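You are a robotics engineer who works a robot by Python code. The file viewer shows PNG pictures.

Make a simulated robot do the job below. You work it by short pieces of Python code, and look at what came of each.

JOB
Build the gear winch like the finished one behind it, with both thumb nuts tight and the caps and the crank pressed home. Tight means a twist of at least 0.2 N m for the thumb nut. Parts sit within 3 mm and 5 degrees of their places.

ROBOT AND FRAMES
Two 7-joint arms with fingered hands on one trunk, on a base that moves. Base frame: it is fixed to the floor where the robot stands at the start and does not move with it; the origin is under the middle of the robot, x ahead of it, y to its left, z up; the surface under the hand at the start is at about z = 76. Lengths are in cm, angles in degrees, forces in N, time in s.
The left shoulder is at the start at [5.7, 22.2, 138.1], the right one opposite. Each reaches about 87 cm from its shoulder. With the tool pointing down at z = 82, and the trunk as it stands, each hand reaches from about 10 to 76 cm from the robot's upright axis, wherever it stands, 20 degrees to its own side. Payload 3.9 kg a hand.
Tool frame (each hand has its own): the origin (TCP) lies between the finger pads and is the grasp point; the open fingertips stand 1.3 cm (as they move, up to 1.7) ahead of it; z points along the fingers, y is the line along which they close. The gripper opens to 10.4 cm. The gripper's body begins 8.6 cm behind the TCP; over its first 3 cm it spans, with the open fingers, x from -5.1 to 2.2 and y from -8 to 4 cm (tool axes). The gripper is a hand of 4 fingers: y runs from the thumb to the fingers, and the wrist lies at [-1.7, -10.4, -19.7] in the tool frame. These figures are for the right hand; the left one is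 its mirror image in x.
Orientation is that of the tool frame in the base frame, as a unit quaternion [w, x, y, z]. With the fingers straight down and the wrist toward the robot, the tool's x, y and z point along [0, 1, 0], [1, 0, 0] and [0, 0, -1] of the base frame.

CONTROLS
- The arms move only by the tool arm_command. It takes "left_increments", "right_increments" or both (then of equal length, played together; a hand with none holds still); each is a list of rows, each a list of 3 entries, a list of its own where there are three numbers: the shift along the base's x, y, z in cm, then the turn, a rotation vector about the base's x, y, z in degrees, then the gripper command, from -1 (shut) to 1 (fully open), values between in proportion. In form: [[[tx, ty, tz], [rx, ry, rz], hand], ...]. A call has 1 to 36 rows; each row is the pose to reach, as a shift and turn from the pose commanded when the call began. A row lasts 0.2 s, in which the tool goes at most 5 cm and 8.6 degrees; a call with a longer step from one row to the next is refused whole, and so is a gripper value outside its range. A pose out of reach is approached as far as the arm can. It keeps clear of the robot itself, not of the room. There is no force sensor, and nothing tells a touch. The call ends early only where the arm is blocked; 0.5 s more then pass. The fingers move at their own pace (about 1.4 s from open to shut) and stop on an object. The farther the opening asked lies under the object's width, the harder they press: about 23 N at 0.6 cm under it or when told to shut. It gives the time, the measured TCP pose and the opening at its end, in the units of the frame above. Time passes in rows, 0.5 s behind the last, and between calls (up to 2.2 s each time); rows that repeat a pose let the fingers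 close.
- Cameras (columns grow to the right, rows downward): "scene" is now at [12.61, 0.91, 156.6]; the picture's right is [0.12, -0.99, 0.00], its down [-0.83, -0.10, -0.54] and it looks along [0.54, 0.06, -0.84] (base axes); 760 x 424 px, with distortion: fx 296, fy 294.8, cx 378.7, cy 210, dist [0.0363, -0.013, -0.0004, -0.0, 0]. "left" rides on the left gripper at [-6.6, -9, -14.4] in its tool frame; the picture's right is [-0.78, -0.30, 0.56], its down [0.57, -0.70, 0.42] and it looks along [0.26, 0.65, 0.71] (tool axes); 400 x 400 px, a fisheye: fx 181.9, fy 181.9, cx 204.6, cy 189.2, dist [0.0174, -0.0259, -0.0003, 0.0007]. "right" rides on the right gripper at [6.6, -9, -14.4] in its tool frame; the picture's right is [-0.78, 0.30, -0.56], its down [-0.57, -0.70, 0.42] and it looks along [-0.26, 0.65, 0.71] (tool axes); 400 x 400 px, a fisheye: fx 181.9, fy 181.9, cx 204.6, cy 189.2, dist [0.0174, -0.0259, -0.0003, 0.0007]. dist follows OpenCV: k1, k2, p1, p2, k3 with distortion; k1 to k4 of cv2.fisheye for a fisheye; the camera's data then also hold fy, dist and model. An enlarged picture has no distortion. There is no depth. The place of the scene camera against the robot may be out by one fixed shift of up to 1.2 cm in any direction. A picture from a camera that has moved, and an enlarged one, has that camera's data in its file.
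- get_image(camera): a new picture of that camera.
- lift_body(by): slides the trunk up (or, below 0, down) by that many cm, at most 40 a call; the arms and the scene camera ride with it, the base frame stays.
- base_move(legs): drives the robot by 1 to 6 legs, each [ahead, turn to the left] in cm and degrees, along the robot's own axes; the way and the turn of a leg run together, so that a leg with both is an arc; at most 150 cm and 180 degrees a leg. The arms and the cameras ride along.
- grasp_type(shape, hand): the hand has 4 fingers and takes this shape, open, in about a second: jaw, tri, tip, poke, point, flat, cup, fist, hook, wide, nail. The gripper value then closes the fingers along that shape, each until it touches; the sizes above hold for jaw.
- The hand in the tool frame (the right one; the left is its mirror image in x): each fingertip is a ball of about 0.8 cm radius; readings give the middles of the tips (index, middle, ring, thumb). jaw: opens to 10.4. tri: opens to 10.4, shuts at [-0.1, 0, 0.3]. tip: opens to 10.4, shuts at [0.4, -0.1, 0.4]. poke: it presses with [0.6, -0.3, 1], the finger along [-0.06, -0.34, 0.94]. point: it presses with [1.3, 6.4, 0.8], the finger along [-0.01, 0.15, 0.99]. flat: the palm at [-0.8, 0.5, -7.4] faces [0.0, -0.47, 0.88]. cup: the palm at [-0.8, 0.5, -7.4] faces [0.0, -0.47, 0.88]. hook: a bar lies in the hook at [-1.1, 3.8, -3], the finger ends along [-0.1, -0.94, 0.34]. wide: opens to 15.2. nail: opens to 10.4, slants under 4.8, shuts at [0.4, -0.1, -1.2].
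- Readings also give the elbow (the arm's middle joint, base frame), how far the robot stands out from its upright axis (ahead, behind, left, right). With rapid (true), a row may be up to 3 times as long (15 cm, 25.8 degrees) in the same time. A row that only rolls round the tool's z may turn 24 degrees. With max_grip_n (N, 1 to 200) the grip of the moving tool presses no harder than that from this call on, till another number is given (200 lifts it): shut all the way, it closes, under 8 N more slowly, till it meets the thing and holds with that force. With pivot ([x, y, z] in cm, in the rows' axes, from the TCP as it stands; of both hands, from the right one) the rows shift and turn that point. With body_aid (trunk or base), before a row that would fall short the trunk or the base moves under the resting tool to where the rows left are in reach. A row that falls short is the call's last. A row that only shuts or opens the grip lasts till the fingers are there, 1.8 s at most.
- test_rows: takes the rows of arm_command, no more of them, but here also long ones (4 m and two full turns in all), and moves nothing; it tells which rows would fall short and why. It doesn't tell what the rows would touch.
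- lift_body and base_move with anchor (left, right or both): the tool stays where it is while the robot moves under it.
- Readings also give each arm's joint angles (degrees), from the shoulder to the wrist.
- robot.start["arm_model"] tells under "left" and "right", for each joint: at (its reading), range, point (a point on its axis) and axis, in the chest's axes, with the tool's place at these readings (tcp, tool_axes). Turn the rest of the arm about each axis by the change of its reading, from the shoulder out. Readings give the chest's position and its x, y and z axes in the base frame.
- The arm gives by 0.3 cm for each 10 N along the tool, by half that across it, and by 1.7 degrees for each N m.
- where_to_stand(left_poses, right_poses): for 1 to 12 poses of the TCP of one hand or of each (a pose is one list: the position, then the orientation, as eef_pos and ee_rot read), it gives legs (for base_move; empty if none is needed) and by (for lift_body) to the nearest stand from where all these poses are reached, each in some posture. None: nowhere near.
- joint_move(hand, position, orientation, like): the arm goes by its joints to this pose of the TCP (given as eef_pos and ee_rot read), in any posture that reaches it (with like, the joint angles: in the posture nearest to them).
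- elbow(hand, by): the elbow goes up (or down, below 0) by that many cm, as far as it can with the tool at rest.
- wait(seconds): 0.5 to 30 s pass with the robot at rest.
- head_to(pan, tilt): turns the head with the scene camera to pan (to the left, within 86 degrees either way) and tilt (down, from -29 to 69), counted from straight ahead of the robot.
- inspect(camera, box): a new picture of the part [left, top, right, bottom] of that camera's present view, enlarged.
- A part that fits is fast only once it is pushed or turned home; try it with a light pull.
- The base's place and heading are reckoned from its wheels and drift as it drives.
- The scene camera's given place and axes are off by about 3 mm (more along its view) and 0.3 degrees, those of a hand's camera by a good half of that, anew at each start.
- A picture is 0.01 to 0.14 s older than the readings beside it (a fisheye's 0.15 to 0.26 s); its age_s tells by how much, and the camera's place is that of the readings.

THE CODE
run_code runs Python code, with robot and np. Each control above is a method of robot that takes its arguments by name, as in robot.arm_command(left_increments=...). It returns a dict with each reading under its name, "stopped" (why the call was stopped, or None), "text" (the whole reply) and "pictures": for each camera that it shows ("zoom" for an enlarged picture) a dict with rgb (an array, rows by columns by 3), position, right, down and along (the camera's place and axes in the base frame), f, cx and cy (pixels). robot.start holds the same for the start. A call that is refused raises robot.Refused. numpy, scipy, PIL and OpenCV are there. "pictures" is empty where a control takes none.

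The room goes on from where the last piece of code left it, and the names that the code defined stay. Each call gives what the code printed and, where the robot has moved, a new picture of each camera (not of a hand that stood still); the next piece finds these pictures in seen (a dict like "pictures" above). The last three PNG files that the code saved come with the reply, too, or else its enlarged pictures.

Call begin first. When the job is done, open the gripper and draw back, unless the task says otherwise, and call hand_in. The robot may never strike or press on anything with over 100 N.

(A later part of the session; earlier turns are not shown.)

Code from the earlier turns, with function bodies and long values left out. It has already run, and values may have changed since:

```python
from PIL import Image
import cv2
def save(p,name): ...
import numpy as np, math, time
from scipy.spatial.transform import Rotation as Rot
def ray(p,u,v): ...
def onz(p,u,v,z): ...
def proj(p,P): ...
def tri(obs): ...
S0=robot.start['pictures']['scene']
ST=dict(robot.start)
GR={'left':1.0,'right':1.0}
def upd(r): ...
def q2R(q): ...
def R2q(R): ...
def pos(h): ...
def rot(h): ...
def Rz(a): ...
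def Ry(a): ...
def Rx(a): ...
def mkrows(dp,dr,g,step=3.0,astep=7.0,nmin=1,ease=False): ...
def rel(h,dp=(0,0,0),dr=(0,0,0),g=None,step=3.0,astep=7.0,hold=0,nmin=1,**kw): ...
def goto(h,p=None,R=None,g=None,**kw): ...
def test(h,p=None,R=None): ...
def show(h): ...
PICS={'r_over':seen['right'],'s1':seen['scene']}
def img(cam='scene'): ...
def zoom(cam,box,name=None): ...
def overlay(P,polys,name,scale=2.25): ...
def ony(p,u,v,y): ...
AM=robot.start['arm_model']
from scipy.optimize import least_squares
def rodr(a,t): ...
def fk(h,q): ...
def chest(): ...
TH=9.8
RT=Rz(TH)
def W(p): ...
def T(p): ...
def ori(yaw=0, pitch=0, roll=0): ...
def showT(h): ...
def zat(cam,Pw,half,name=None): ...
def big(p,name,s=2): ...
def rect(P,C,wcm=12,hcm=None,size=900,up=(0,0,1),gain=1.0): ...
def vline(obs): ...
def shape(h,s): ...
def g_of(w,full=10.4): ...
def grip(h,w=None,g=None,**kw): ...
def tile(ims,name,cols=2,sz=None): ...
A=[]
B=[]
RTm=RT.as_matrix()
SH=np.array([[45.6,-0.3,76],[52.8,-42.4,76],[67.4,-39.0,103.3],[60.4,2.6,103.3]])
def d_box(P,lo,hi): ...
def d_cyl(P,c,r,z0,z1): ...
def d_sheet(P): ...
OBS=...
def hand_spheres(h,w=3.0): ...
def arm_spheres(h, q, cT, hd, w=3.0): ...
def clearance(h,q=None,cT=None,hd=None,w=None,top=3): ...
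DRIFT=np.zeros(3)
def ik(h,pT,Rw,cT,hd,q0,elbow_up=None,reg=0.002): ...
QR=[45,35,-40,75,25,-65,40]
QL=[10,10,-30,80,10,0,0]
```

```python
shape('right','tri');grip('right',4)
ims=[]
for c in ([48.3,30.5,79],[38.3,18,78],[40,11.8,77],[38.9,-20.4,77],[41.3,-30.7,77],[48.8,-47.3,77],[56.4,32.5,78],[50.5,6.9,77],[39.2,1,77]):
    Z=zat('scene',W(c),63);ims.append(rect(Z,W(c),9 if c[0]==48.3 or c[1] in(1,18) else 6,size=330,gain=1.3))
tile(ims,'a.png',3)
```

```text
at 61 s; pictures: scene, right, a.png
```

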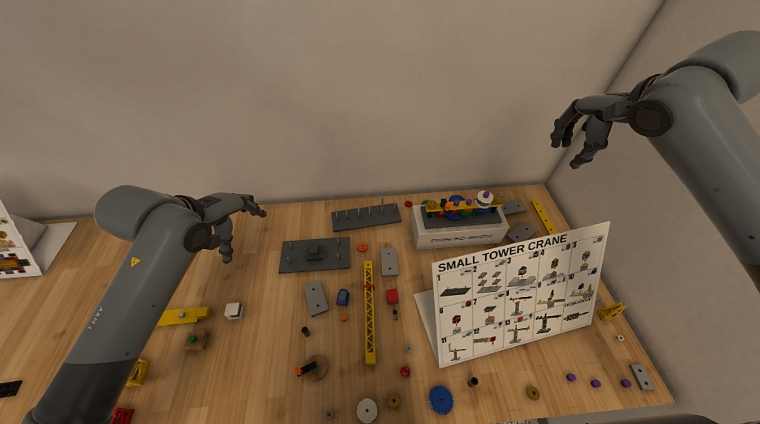

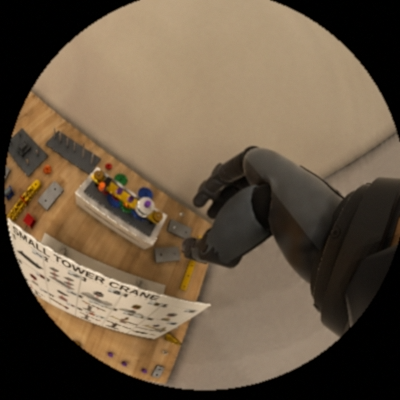

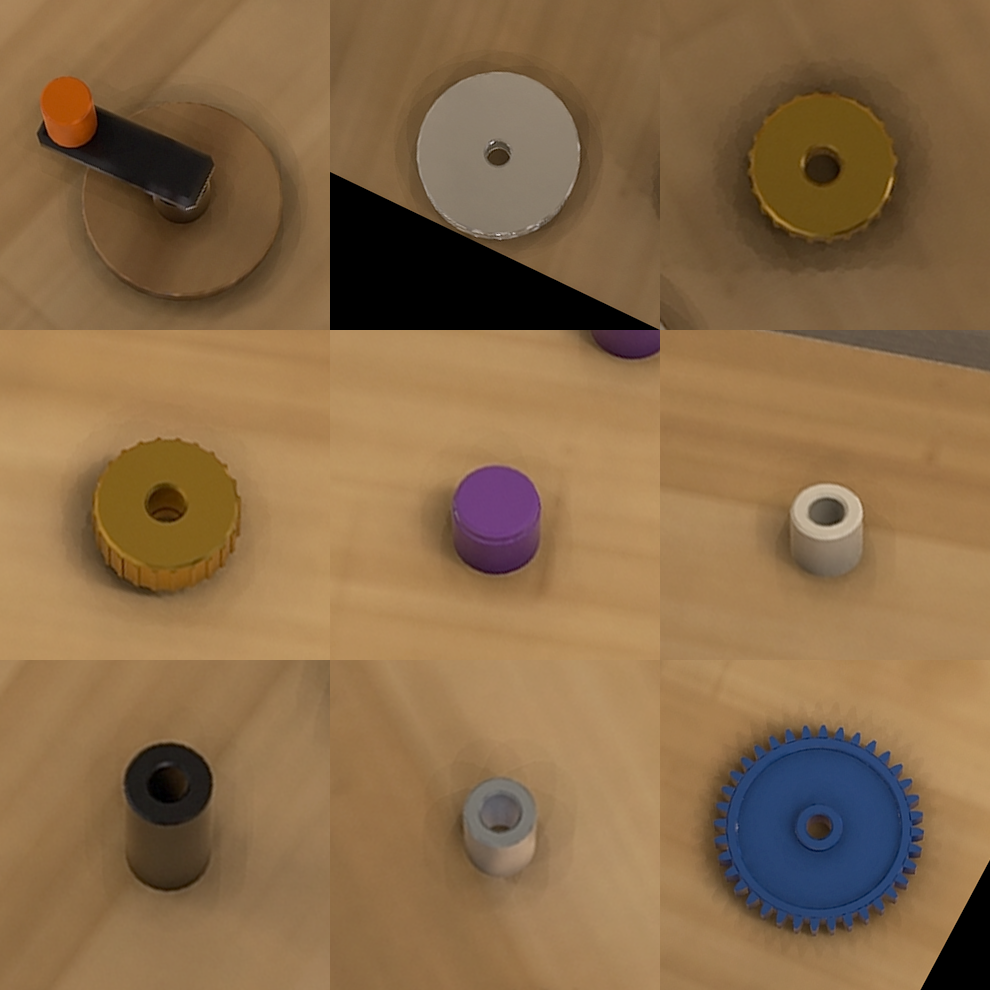

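```python
def baseT():
    x,y,h=ST['robot x, y, heading'];c=T([x,y,0]);return np.array([c[0],c[1],h-TH])
r=goto('left',pos('left')+[0,0,8])
r=upd(robot.base_move(legs=[[0,90],[35,0],[0,-90]]));print(baseT())
showT('right');showT('left')
```

```text
[20.25 50.5  -0.5 ]
right T [ 71.97  11.26 120.11] ypr [-0.72 -0.09 -0.07] open 3.9 J [3.7, 60.4, 9.0, 124.4, 53.4, -83.3, 26.5] elbowT [ 30.99   2.52 124.12] chestT [ 19.96  50.32 137.71]
left T [ 70.66  75.03 111.97] ypr [-20.92   0.27  -0.22] open 10.35 J [3.6, 36.3, -4.3, 130.9, 37.9, -85.9, 10.0] elbowT [ 32.39  89.31 114.31] chestT [ 19.96  50.32 137.71]
at 72 s; pictures: scene, right, left
```

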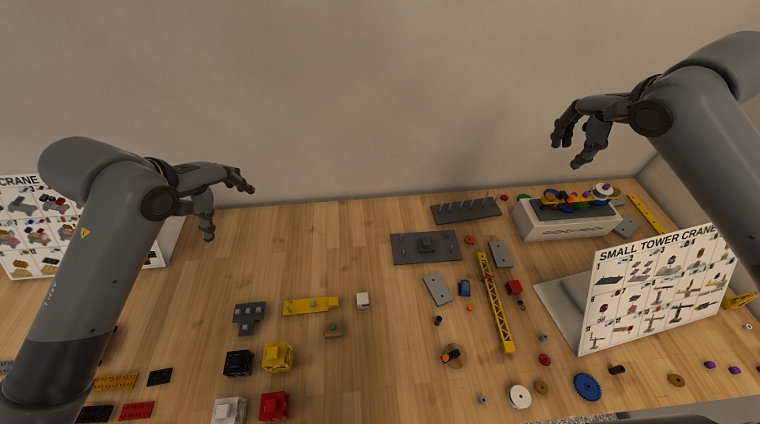

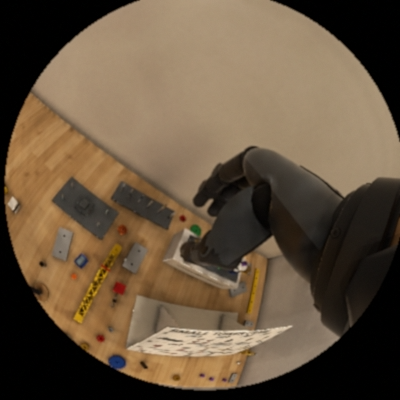

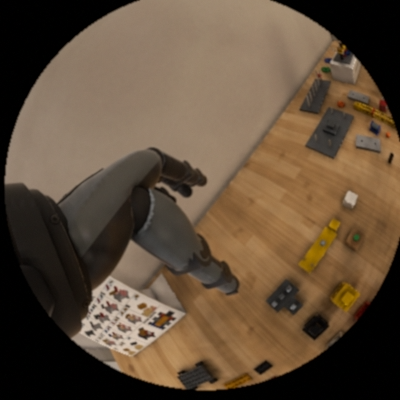

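```python
r=upd(robot.base_move(legs=[[11.5,0]]));print(baseT())
r=upd(robot.head_to(pan=-30,tilt=55))
P=img();PICS['s7']=P
def ortho(P,u0,u1,v0,v1,z=76,res=12):
    uu,vv=np.meshgrid(np.arange(u1,u0,-1/res),np.arange(v1,v0,-1/res),indexing='ij')
    pts=W(np.stack([uu.ravel(),vv.ravel(),np.full(uu.size,z)],1))
    uv=proj(P,pts).reshape(*uu.shape,2).astype(np.float32)
    return cv2.remap(P['rgb'],uv[...,0],uv[...,1],cv2.INTER_CUBIC)
a=ortho(PICS['s6'],45,105,-10,50,76.5,8);b=ortho(P,45,105,-10,50,76.5,8)
tile([a,b,(a//2+b//2)],'a.png',2)
```

```text
[31.44 50.23 -0.8 ]
at 74 s; pictures: scene, right, left, a.png
```

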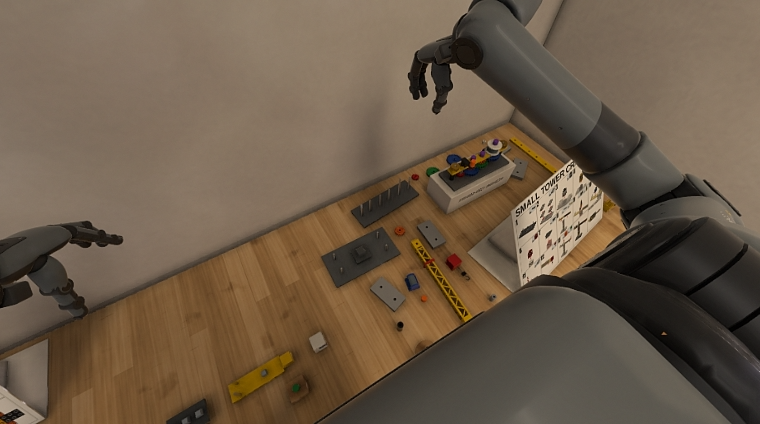

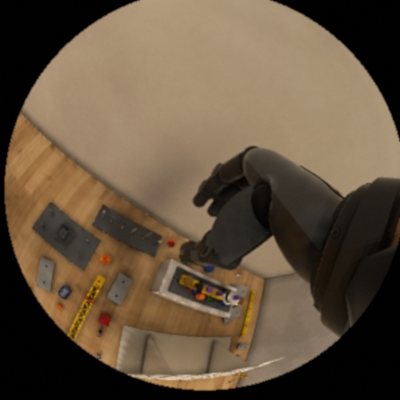

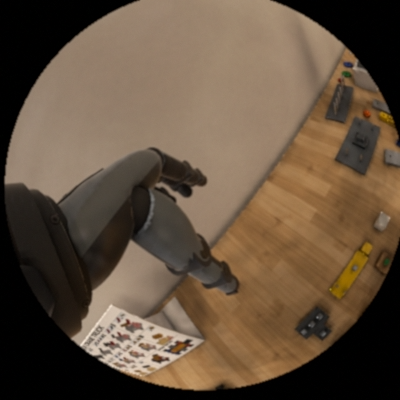

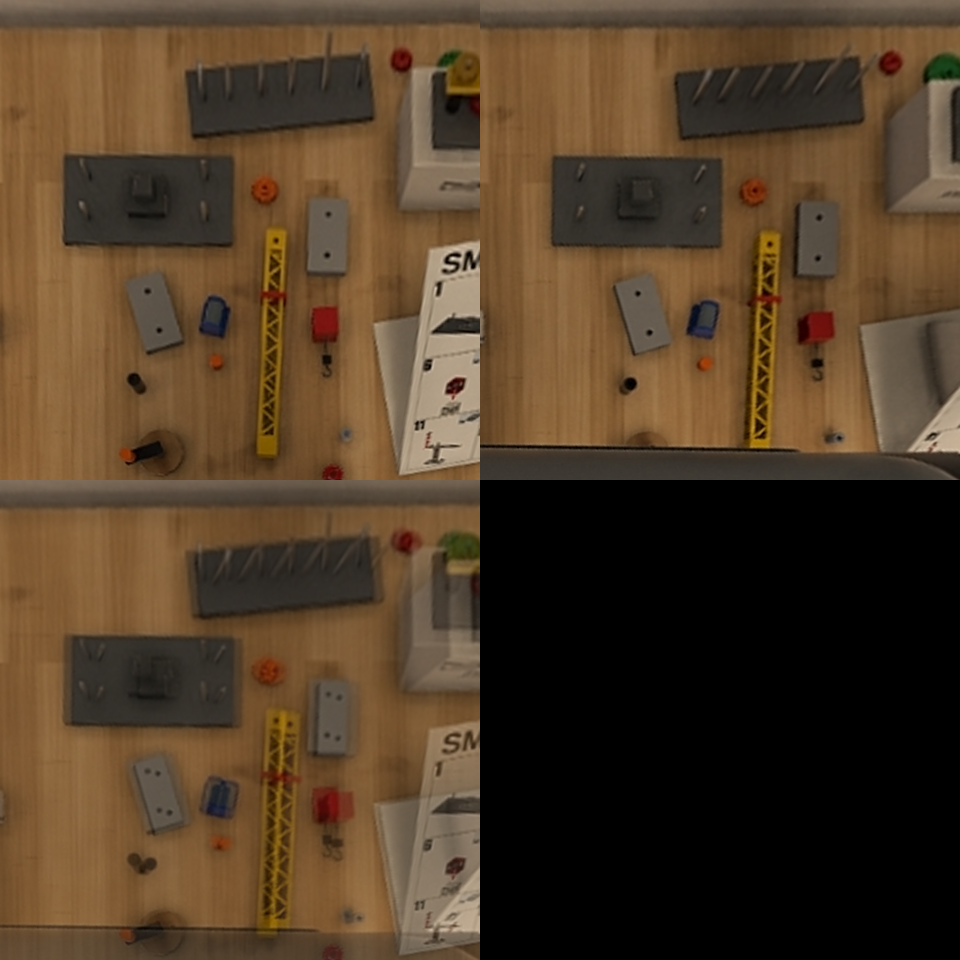

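```python
def predict(h,pT,R,n=6,w=None):
    cT=T(ST['chest position'])-DRIFT;hd=ST['robot x, y, heading'][2]-TH
    q=np.array(ST[h+'_joint angles'],float);p0=T(pos(h));R0=rot(h);rv=(R*R0.inv()).as_rotvec();out=[]
    for i in range(1,n+1):
        s=i/n;q,e=ik(h,p0+(np.array(pT)-p0)*s-DRIFT,Rot.from_rotvec(rv*s)*R0,cT,hd,q)
        out.append((clearance(h,q,cT,hd,w,1)[0],round(e,2)))
    return min(out),max(o[1] for o in out),np.round(q)
def mv(h,pT=None,R=None,g=None,minc=1.0,chk=True,**kw):
    if pT is None:pT=T(pos(h))
    if R is None:R=rot(h)
    if chk:
        c,e,q=predict(h,pT,R)
        if c[0][0]<minc: raise RuntimeError('clearance %s %s'%(c,q))
        t=test(h,W(pT),R)
        if not t.startswith('every'): raise RuntimeError(t)
    return goto(h,W(pT),R,g,**kw)
mv('right',[82,24,112],ori(0))
r=upd(robot.lift_body(by=-6))
mv('right',[90,20,92],ori(0));showT('right');print(clearance('right'))
shape('left','fist');grip('left',g=-1)
mv('left',[88,48,100],ori(-30,45));mv('left',[92,42,87],ori(-30,45));showT('left');print(clearance('left'))
```

```text
right T [89.86 20.18 92.  ] ypr [-0.14 -0.16  0.01] open 3.9 J [11.8, 45.2, -26.4, 101.8, 25.1, -59.0, 35.4] elbowT [ 45.9    8.85 111.34] chestT [ 31.02  50.21 131.61]
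[(7.3, 'sheet', 'elbow'), (10.2, 'back', 'hand5'), (18.2, 'ped', 'hand10')]
left T [91.95 42.21 87.09] ypr [-30.16  45.24   0.37] open 0.0 J [28.7, 19.7, -60.3, 60.2, -101.6, -24.5, 145.5] elbowT [ 54.64  78.04 107.87] chestT [ 30.9   50.19 131.71]
[(11.4, 'back', 'hand1'), (39.8, 'ped', 'hand0'), (41.7, 'stand', 'hand18')]
at 87 s; pictures: scene, right, left
```

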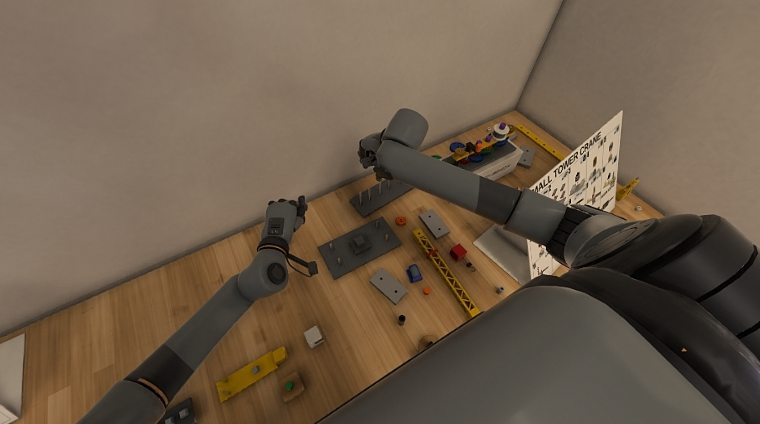

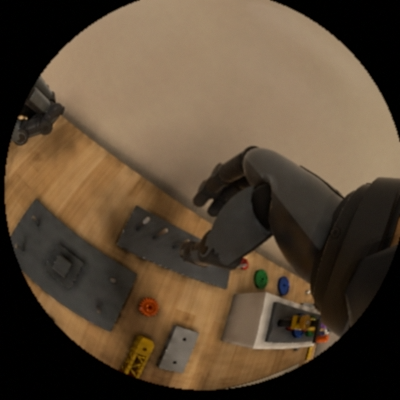

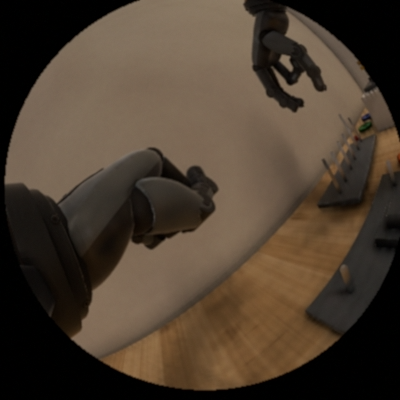

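```python
mv('left',[93.5,38.5,86.5],ori(-40,45));mv('right',[90,12,92],ori(0));showT('right');print(clearance('right'))
def view(cam,cT,wcm=10,hcm=None,size=800,gain=1.3,name=None,P=None):
    C=W(cT);P=P or img(cam);hcm=hcm or wcm
    o=np.array(P['position']);a=C-o;a/=np.linalg.norm(a);r=np.cross(a,[0,0,1]);r/=np.linalg.norm(r);d=np.cross(a,r)
    uv=proj(P,[C+r*wcm/2*i+d*hcm/2*j for i in(-1,0,1) for j in(-1,0,1)])
    H,Wd=P['rgb'].shape[:2];lo=uv.min(0);hi=uv.max(0);c=(lo+hi)/2
    hx=max((hi[0]-lo[0])/2,(hi[1]-lo[1])/2*Wd/H,Wd/12.5);hy=hx*H/Wd
    box=[max(0,c[0]-hx),max(0,c[1]-hy),min(Wd,c[0]+hx),min(H,c[1]+hy)]
    Z=zoom(cam,[round(b) for b in box]);V=rect(Z,C,wcm,hcm,size,gain=gain)
    if name:save(V,name)
    return V
VL=view('left',[92.5,17,80],17,10,1000,name='a.png');VR=view('right',[92.5,17,80],24,16,1000,name='b.png')
print(T(VL['position']),T(VR['position']))
```

```text
right T [90.18 11.79 92.1 ] ypr [ 0.34 -0.07  0.09] open 3.9 J [10.2, 51.5, -21.1, 96.3, 36.8, -52.8, 25.3] elbowT [ 44.61   6.39 113.51] chestT [ 30.94  50.13 131.71]
[(5.1, 'sheet', 'fore'), (10.0, 'back', 'hand6'), (11.2, 'ped', 'hand1')]
[76.59 44.01 90.45] [ 81.28  18.38 106.33]
at 89 s; pictures: scene, right, left, a.png, b.png
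```

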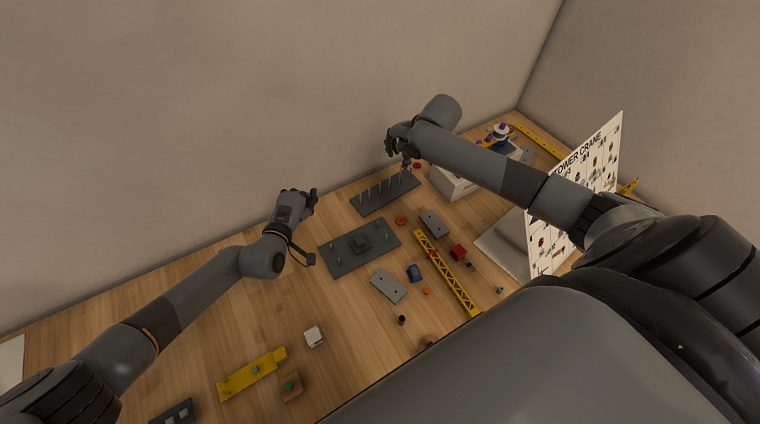

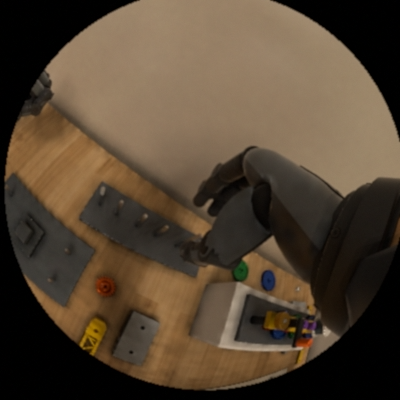

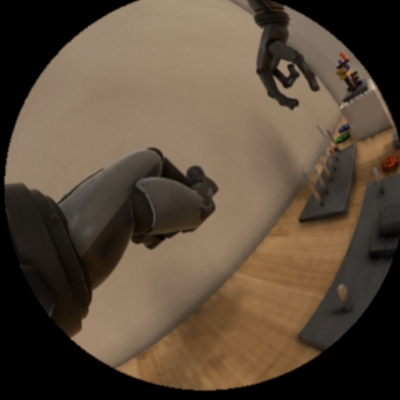

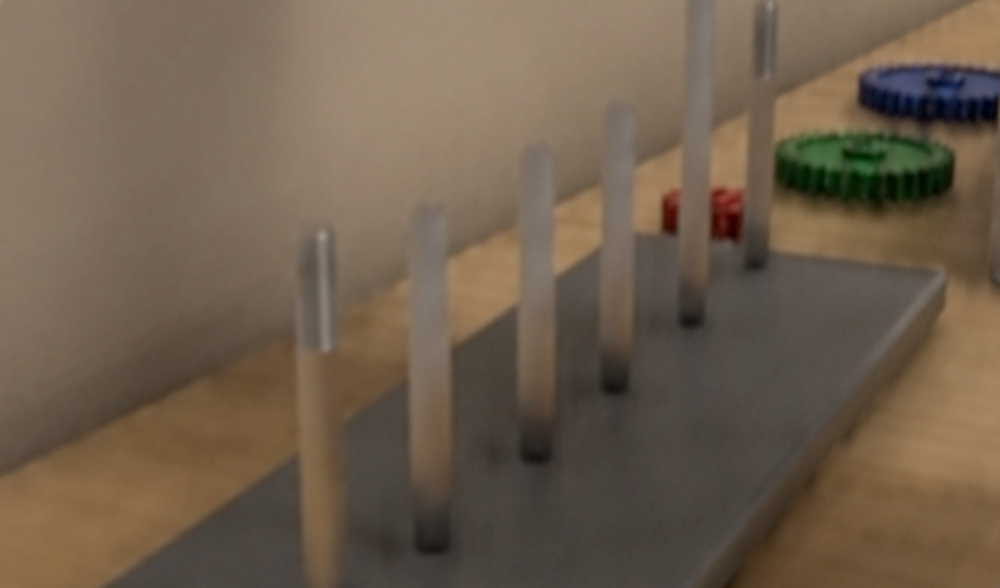

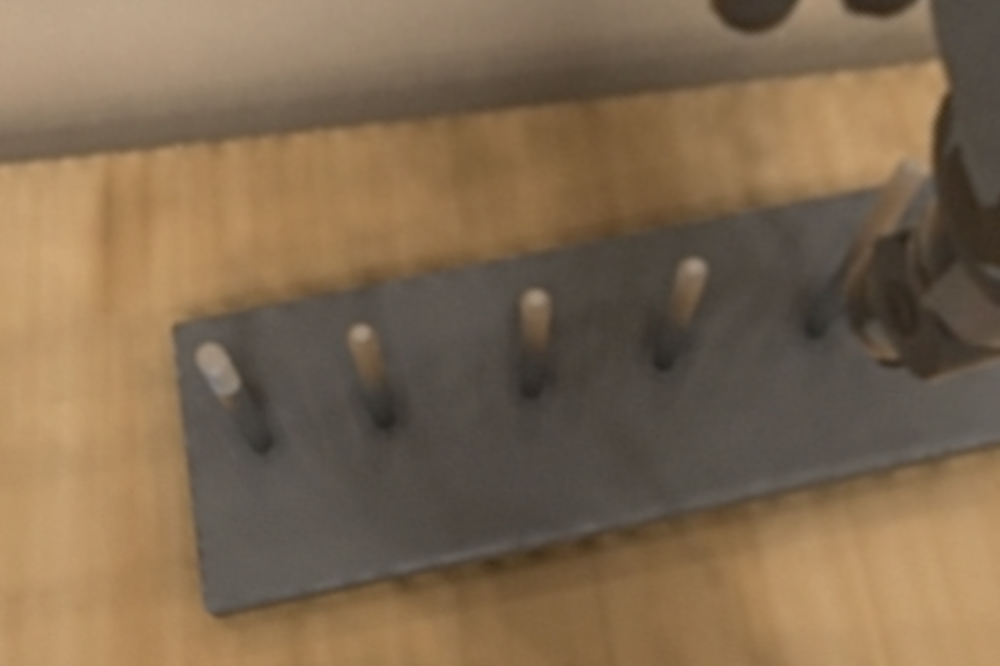

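```python
for a,b in [((317,230),(209,353)),((429,208),(360,333)),((538,148),(536,298)),((621,105),(694,267)),((432,546),(385,417)),((535,456),(532,385)),((614,388),(664,358)),((692,322),(816,326))]:
    X,e=tri([(VL,*a),(VR,*b)]);print(T(X),e)
print(T(onz(VL,756,264,76.8)),T(onz(VR,261,439,76.8)))
r=goto('right',W([88,3,96]),ori(0));showT('right');print(clearance('right'))
VL=view('left',[93,10,80],14,12,800,name='a.png');VR=view('right',[92.5,13,80],26,16,1000,name='b.png')
```

```text
[91.6  23.35 82.87] [0.04, 0.04]
[91.86 20.16 82.37] [0.01, 0.01]
[92.2  16.23 82.41] [0.0, 0.0]
[92.5  12.62 82.41] [0.02, 0.02]
[91.9  20.11 76.71] [0.02, 0.02]
[92.27 16.16 76.75] [0.01, 0.01]
[92.57 12.56 76.79] [0.03, 0.03]
[92.93  8.32 76.82] [0.07, 0.07]
[93.33  3.83 76.8 ] [91.64 23.34 76.8 ]
right T [87.77  2.91 95.98] ypr [-0.14  0.09  0.07] open 3.9 J [4.6, 62.2, -12.3, 96.7, 51.9, -50.6, 16.1] elbowT [ 42.32   2.61 117.94] chestT [ 31.21  50.14 131.71]
[(5.7, 'model', 'hand2'), (7.8, 'sheet', 'fore'), (9.2, 'ped', 'hand1')]
at 90 s; pictures: scene, right, a.png, b.png
```

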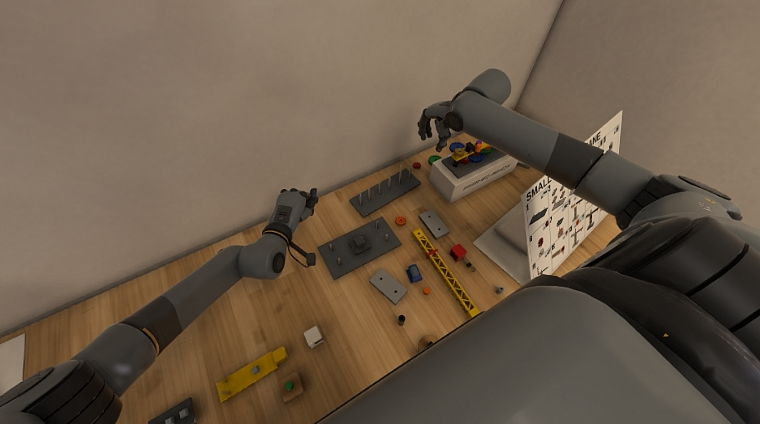

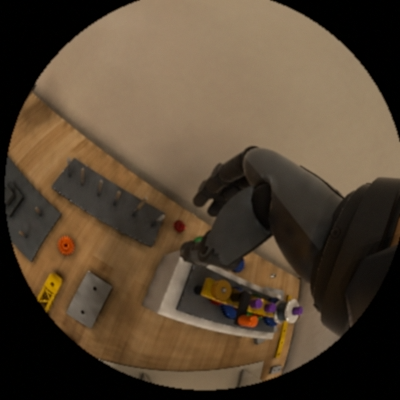

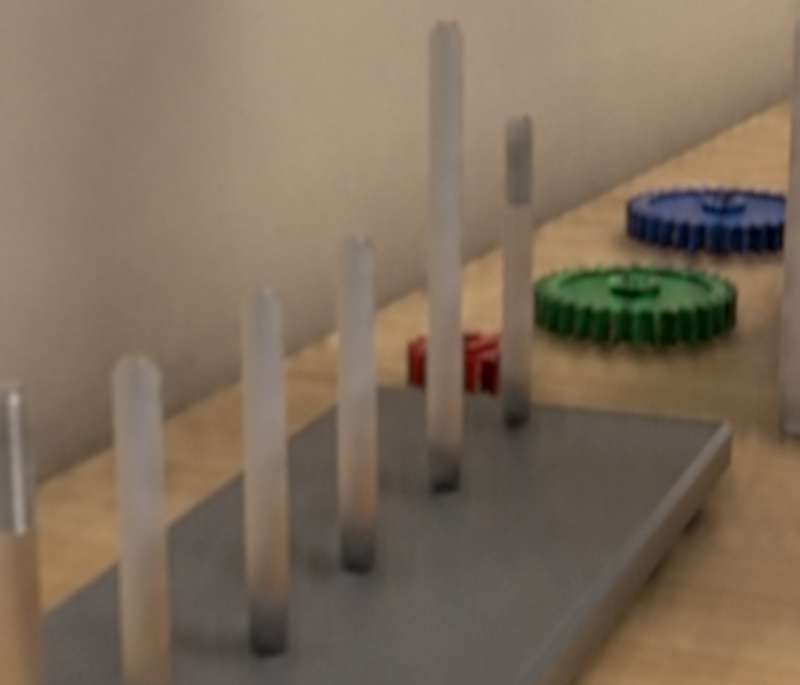

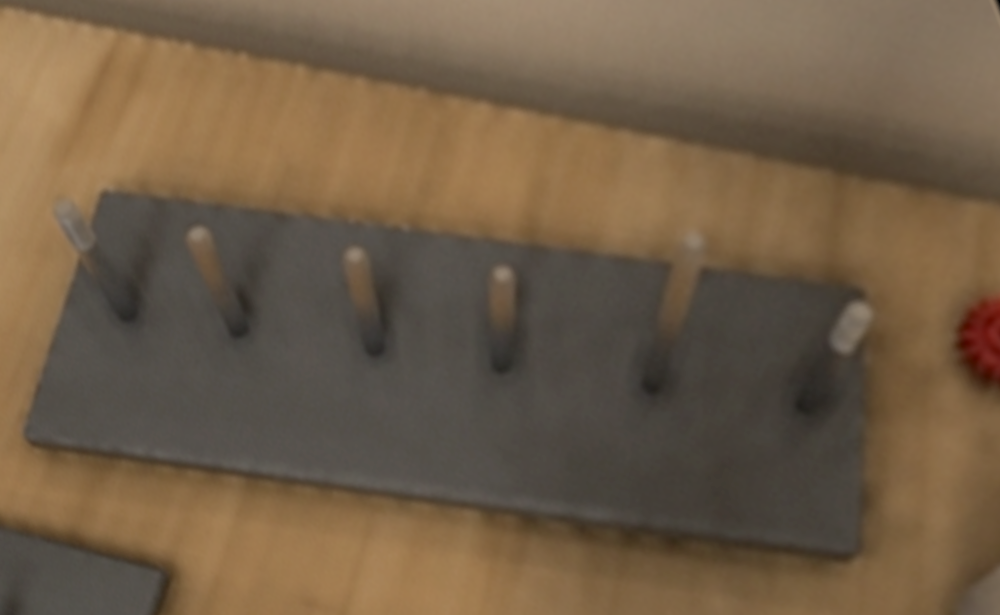

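```python
for a,b in [((137,358),(199,233)),((263,290),(356,255)),((358,239),(503,273)),((447,23),(694,241)),((519,117),(859,311)),((268,648),(375,346)),((358,566),(502,363)),((445,486),(652,383)),((516,421),(807,404))]:
    X,e=tri([(VL,*a),(VR,*b)]);print(T(X),e)
X,e=tri([(VL,727,423),(VR,858,548)]);print('corner',T(X),e)
DRIFT=np.array([-0.4,-0.9,0])
mv('right',[88,20,96],ori(0))
print(predict('right',[56,31.6,88],ori(-20)))
mv('right',[56,31.6,88],ori(-20));showT('right');print(clearance('right'))
V=view('right',[56,31.6,78],14,14,800,name='a.png')
```

```text
[91.65 20.4  82.5 ] [0.09, 0.09]
[91.98 16.48 82.48] [0.08, 0.08]
[92.31 12.87 82.49] [0.04, 0.04]
[92.67  8.66 85.41] [0.06, 0.06]
[93.04  4.5  83.1 ] [0.06, 0.06]
[91.98 16.51 76.9 ] [0.08, 0.08]
[92.3  12.88 76.91] [0.07, 0.07]
[92.67  8.67 76.95] [0.05, 0.05]
[93.08  4.38 76.93] [0.04, 0.04]
corner [89.33  2.5  76.89] [0.01, 0.01]
(((10.5, 'sheet', 'fore'), 0.0), 0.0, array([-43.,  40., -46., 135., -42., -65.,  78.]))
right T [56.23 31.91 87.87] ypr [-19.45   0.1   -0.24] open 3.9 J [-42.3, 40.3, -46.0, 135.2, -42.0, -65.8, 77.9] elbowT [ 19.45  12.78 114.06] chestT [ 30.97  50.23 131.73]
[(25.0, 'sheet', 'hand9'), (28.7, 'stand', 'hand10'), (34.8, 'ped', 'hand10')]
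at 95 s; pictures: scene, right, a.png
```

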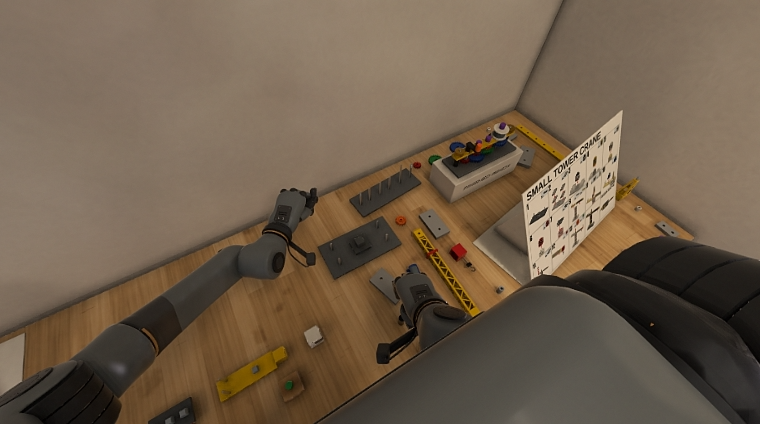

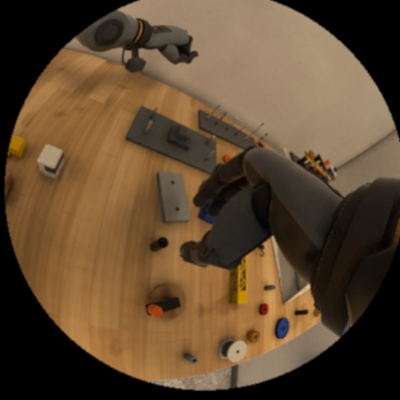

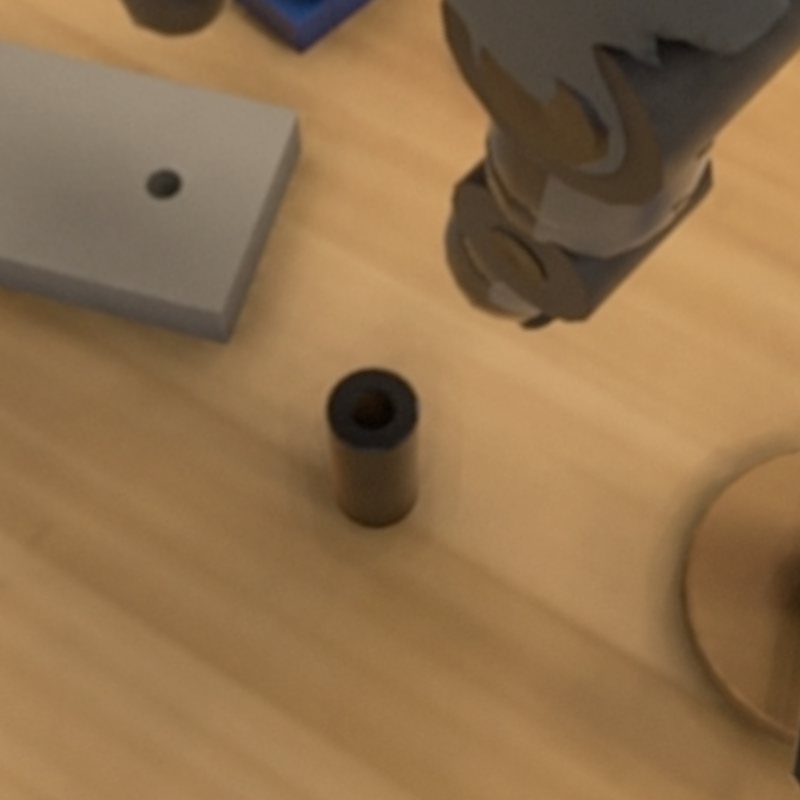

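```python
ZT=76.0
def circ(c,r,n=48,ax=None):
    t=np.linspace(0,2*np.pi,n+1);c=np.array(c,float)
    e=np.stack([r*np.cos(t),r*np.sin(t),0*t],1)
    return c+e
def draw(V,items,name=None):
    im=V['rgb'].copy()
    for pts,col in items:
        pts=np.array(pts,float).reshape(-1,3);uv=np.atleast_2d(proj(V,W(pts)))
        if len(pts)==1: cv2.drawMarker(im,(int(round(uv[0,0])),int(round(uv[0,1]))),col,cv2.MARKER_CROSS,11,1)
        else: cv2.polylines(im,[np.round(uv*8).astype(np.int32)],False,col,1,cv2.LINE_AA,3)
    if name: Image.fromarray(im).save(name)
    return im
def gc(h,r):
    # grasp centre in tool frame for tri grasp on radius r
    a=r+.8;cy=(a-math.sqrt(a*a-.85))/2
    return np.array([-0.15 if h=='right' else 0.15,cy,0.35])
def gpoint(h,r): return T(pos(h)+rot(h).apply(gc(h,r)))
def relT(h,d,**kw): return rel(h,W(d),**kw)
def pz(V,u,v,z): return T(onz(V,u,v,z))
c=pz(V,373,409,ZT+3.7);print(c,pz(V,377,488,ZT))
grip('right',3.4)
d=c+[0,0,2.0]-gpoint('right',.8);relT('right',d);showT('right')
V=view('right',c,8,8,800);g=gpoint('right',.8)
draw(V,[(circ([g[0],g[1],ZT+3.7],.8),(0,255,0)),(circ([g[0],g[1],ZT],.8),(0,255,255))],'a.png')
```

```text
[55.84 32.64 79.7 ] [55.88 32.55 76.  ]
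right T [55.61 32.84 81.94] ypr [-19.46   0.01  -0.16] open 3.38 J [-39.8, 36.8, -47.7, 122.9, -45.9, -60.0, 84.3] elbowT [ 20.04  13.75 112.64] chestT [ 30.99  50.27 131.7 ]
at 97 s; pictures: scene, right, a.png
```

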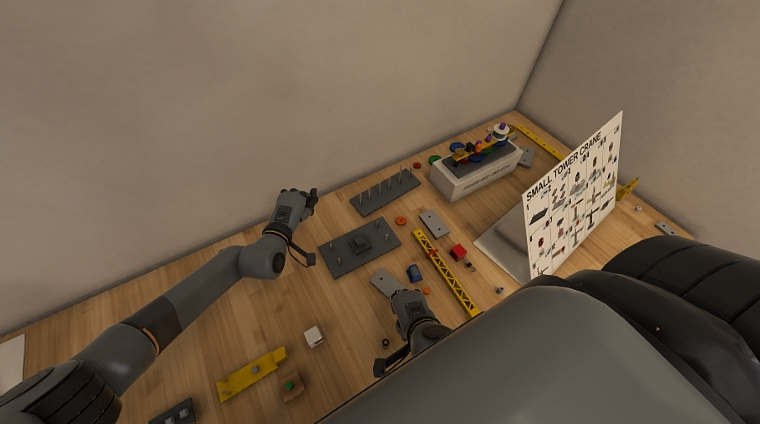

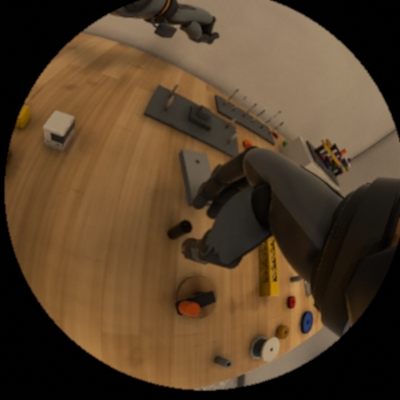

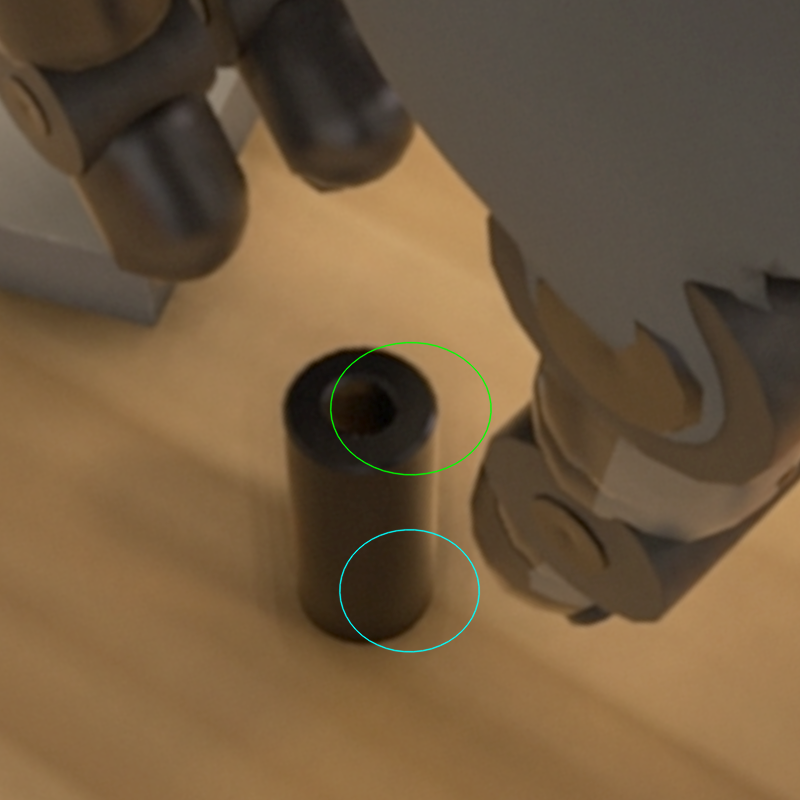

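```python
r=robot.get_image(camera='right');print(r.keys());print(r['text'])
P=r['pictures']['right']
def camtool(h,P):
    R=rot(h).inv();return R.apply(np.array(P['position'])-pos(h)),R.apply(np.array([P['right'],P['down'],P['along']]))
np.set_printoptions(precision=3)
print(*camtool('right',P));print(*camtool('right',seen['right']))
print(pz(V,361,408,ZT+3.7),gpoint('right',.8))
r=upd(robot.wait(seconds=0.5));showT('right');P=img('right');print(*camtool('right',P))
np.set_printoptions(precision=2)
```

```text
dict_keys(['stopped', 'text', 'taken', 'pictures'])
taken
[  6.591  -9.017 -14.381] [[-0.776  0.295 -0.558]
 [-0.572 -0.703  0.423]
 [-0.267  0.648  0.714]]
[  6.609  -9.03  -14.421] [[-0.776  0.295 -0.558]
 [-0.572 -0.703  0.424]
 [-0.267  0.648  0.714]]
[56.096 32.945 79.7  ] [55.699 32.653 81.59 ]
right T [55.618 32.822 81.94 ] ypr [-19.455   0.014  -0.162] open 3.38 J [-39.8, 36.8, -47.6, 122.9, -45.8, -59.9, 84.3] elbowT [ 20.086  14.351 112.56 ] chestT [ 30.98   50.281 131.69 ]
[  6.62   -9.022 -14.401] [[-0.776  0.295 -0.558]
 [-0.572 -0.702  0.424]
 [-0.267  0.648  0.714]]
at 97 s; pictures: scene
```

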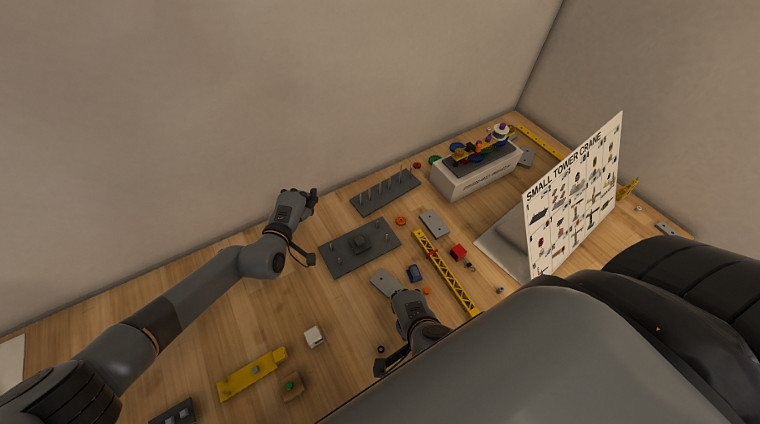

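```python
zoom('scene',[330,300,456,370],'a.png');V=view('right',c,16,16,700,name='b.png')
```

```text
at 97 s; pictures: a.png, b.png
```

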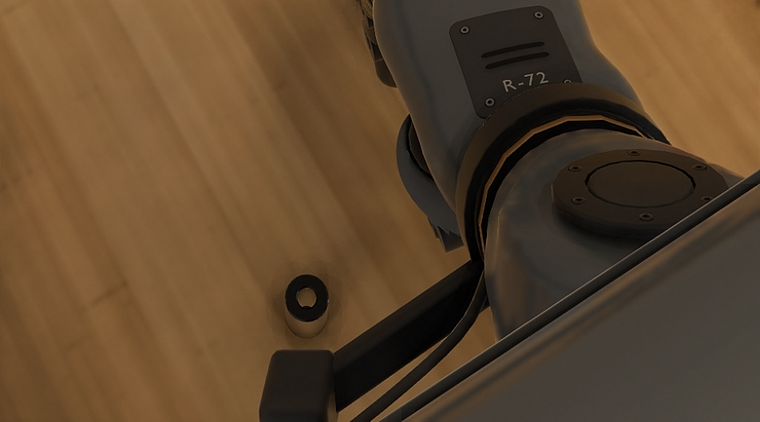

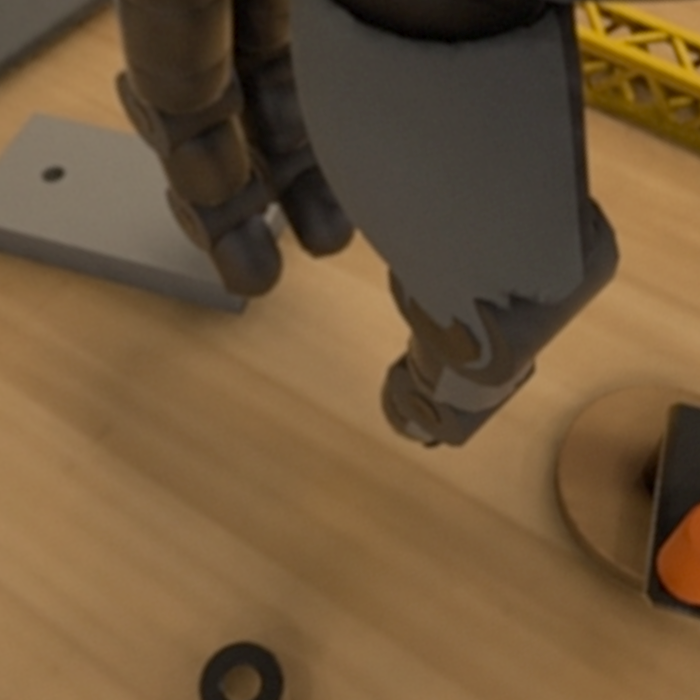

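```python
relT('right',[0,0,4],step=2)
c0=pz(V,241,683,ZT+3.7);print(c0)
V1=view('right',c0,12,12,500);upd(robot.wait(seconds=2));V2=view('right',c0,12,12,500);tile([V1,V2],'a.png')
```

```text
[53.29 39.81 79.7 ]
at 100 s; pictures: scene, right, a.png
```

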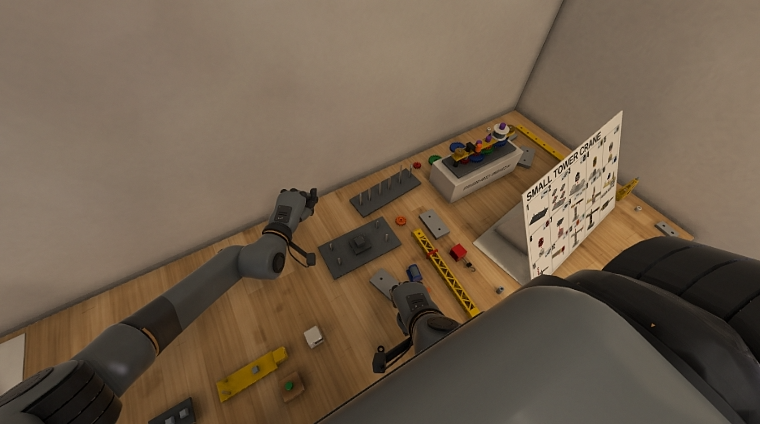

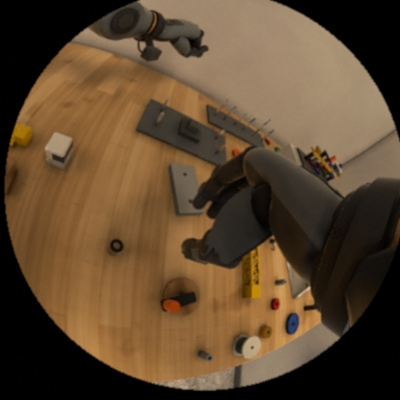

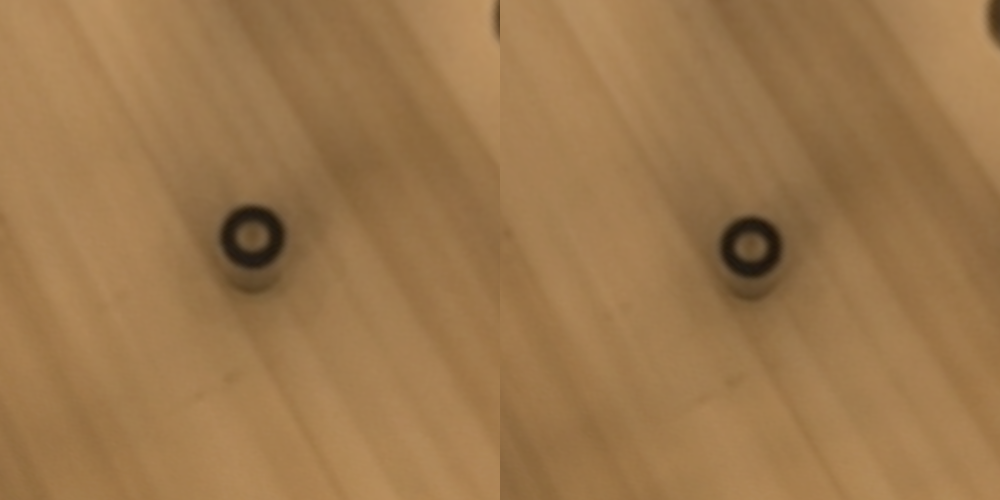

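```python
def settle(t=0.7): return upd(robot.wait(seconds=t))
c=pz(V2,251,247,ZT+3.7);print(c)
mv('right',c+[0,0,5],ori(-20));settle()
d=c+[0,0,2.0]-gpoint('right',.8);relT('right',d,step=1.5);settle();showT('right')
def chk_pick(h,r,ht,w=8,name='a.png',zb=None):
    zb=ZT if zb is None else zb
    g=gpoint(h,r);V=view(h,[g[0],g[1],zb+ht*.7],w,w,800)
    draw(V,[(circ([g[0],g[1],zb+ht],r),(0,255,0)),([g[0],g[1],zb+ht],(0,255,0)),(circ([g[0],g[1],zb],r),(0,255,255))],name)
    print('gpoint',g,'px',proj(V,W([g[0],g[1],zb+ht])));return V
V=chk_pick('right',.8,3.7)
```

```text
[53.33 39.75 79.7 ]
right T [53.01 39.99 82.11] ypr [-20.03   0.01  -0.16] open 3.38 J [-39.0, 27.9, -57.2, 118.2, -55.4, -66.4, 86.2] elbowT [ 19.4   18.49 110.4 ] chestT [ 31.01  50.35 131.72]
gpoint [53.1  39.8  81.76] px [399.5  337.15]
at 104 s; pictures: scene, right, a.png
```

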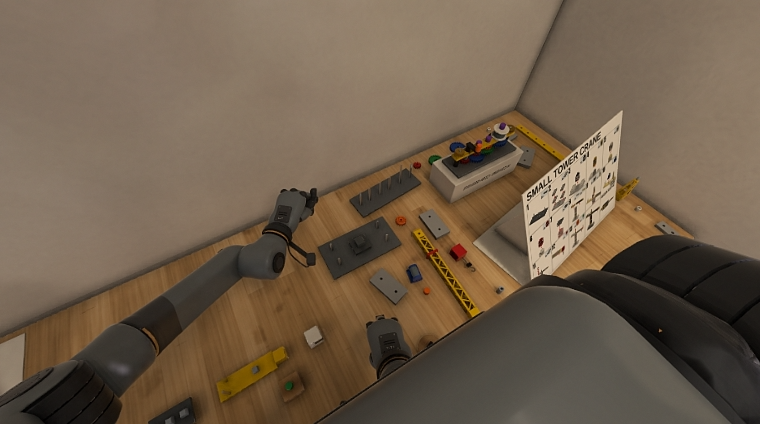

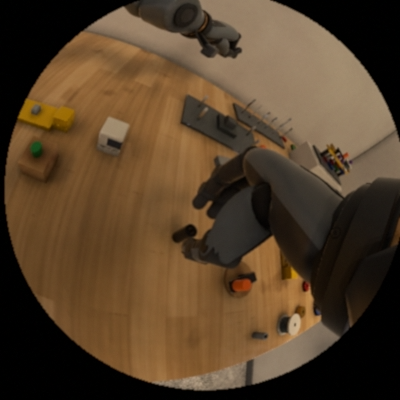

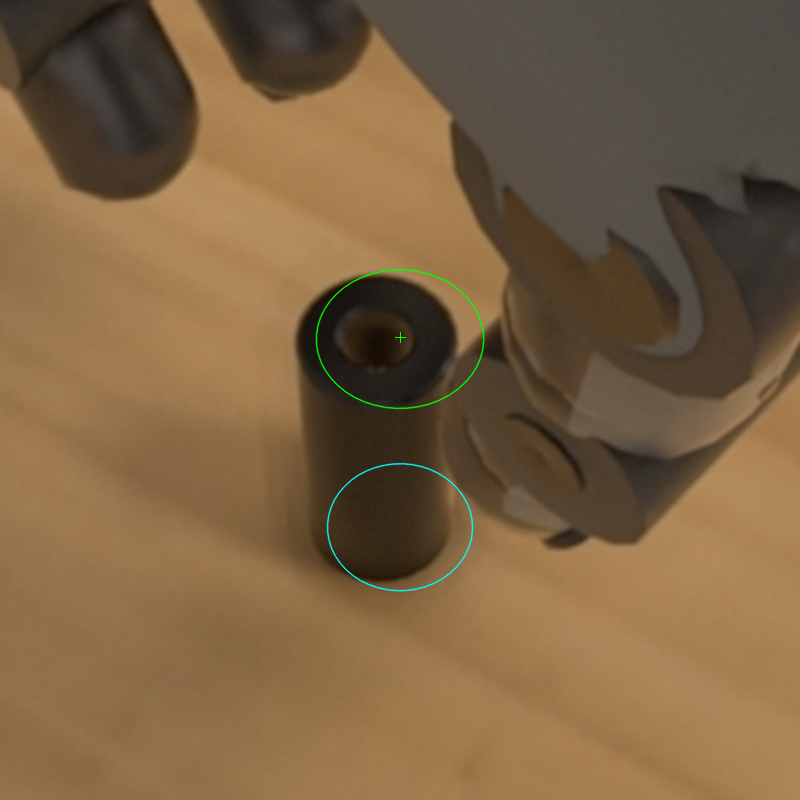

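```python
def sph(V,cT,r):
    C=W(cT);a=C-np.array(V['position']);a/=np.linalg.norm(a);e1=np.cross(a,[0,0,1]);e1/=np.linalg.norm(e1);e2=np.cross(a,e1)
    t=np.linspace(0,2*np.pi,40);return T(C+r*np.outer(np.cos(t),e1)+r*np.outer(np.sin(t),e2))
def tips(h): return T(pos(h)+rot(h).apply(np.array(ST[h+'_fingertips'],float)))
c=pz(V,376,340,ZT+3.65);print(c)
d=np.array([c[0],c[1],ZT+2.8])-gpoint('right',.75);relT('right',d,step=1);settle();showT('right')
V=chk_pick('right',.75,3.65);g=gpoint('right',.75)
draw(V,[(circ([g[0],g[1],ZT+3.65],.75),(0,255,0)),(circ([g[0],g[1],ZT],.75),(0,255,255))]+[(sph(V,t,.8),(255,0,0)) for t in tips('right')[[0,1,3]]],'a.png');print(ST['right_fingertips'])
```

```text
[53.29 39.92 79.65]
right T [53.39 40.19 79.21] ypr [-20.03   0.01  -0.16] open 3.38 J [-37.2, 26.5, -56.4, 112.2, -55.6, -63.6, 89.3] elbowT [ 20.09  18.83 109.71] chestT [ 31.02  50.34 131.72]
gpoint [53.48 40.   78.86] px [399.5  329.56]
[[0.87, 2.52, 0.47], [-1.04, 2.49, 0.4], [-3.02, -0.71, -5.41], [0.02, -2.41, 0.22]]
at 105 s; pictures: scene, right, a.png
```

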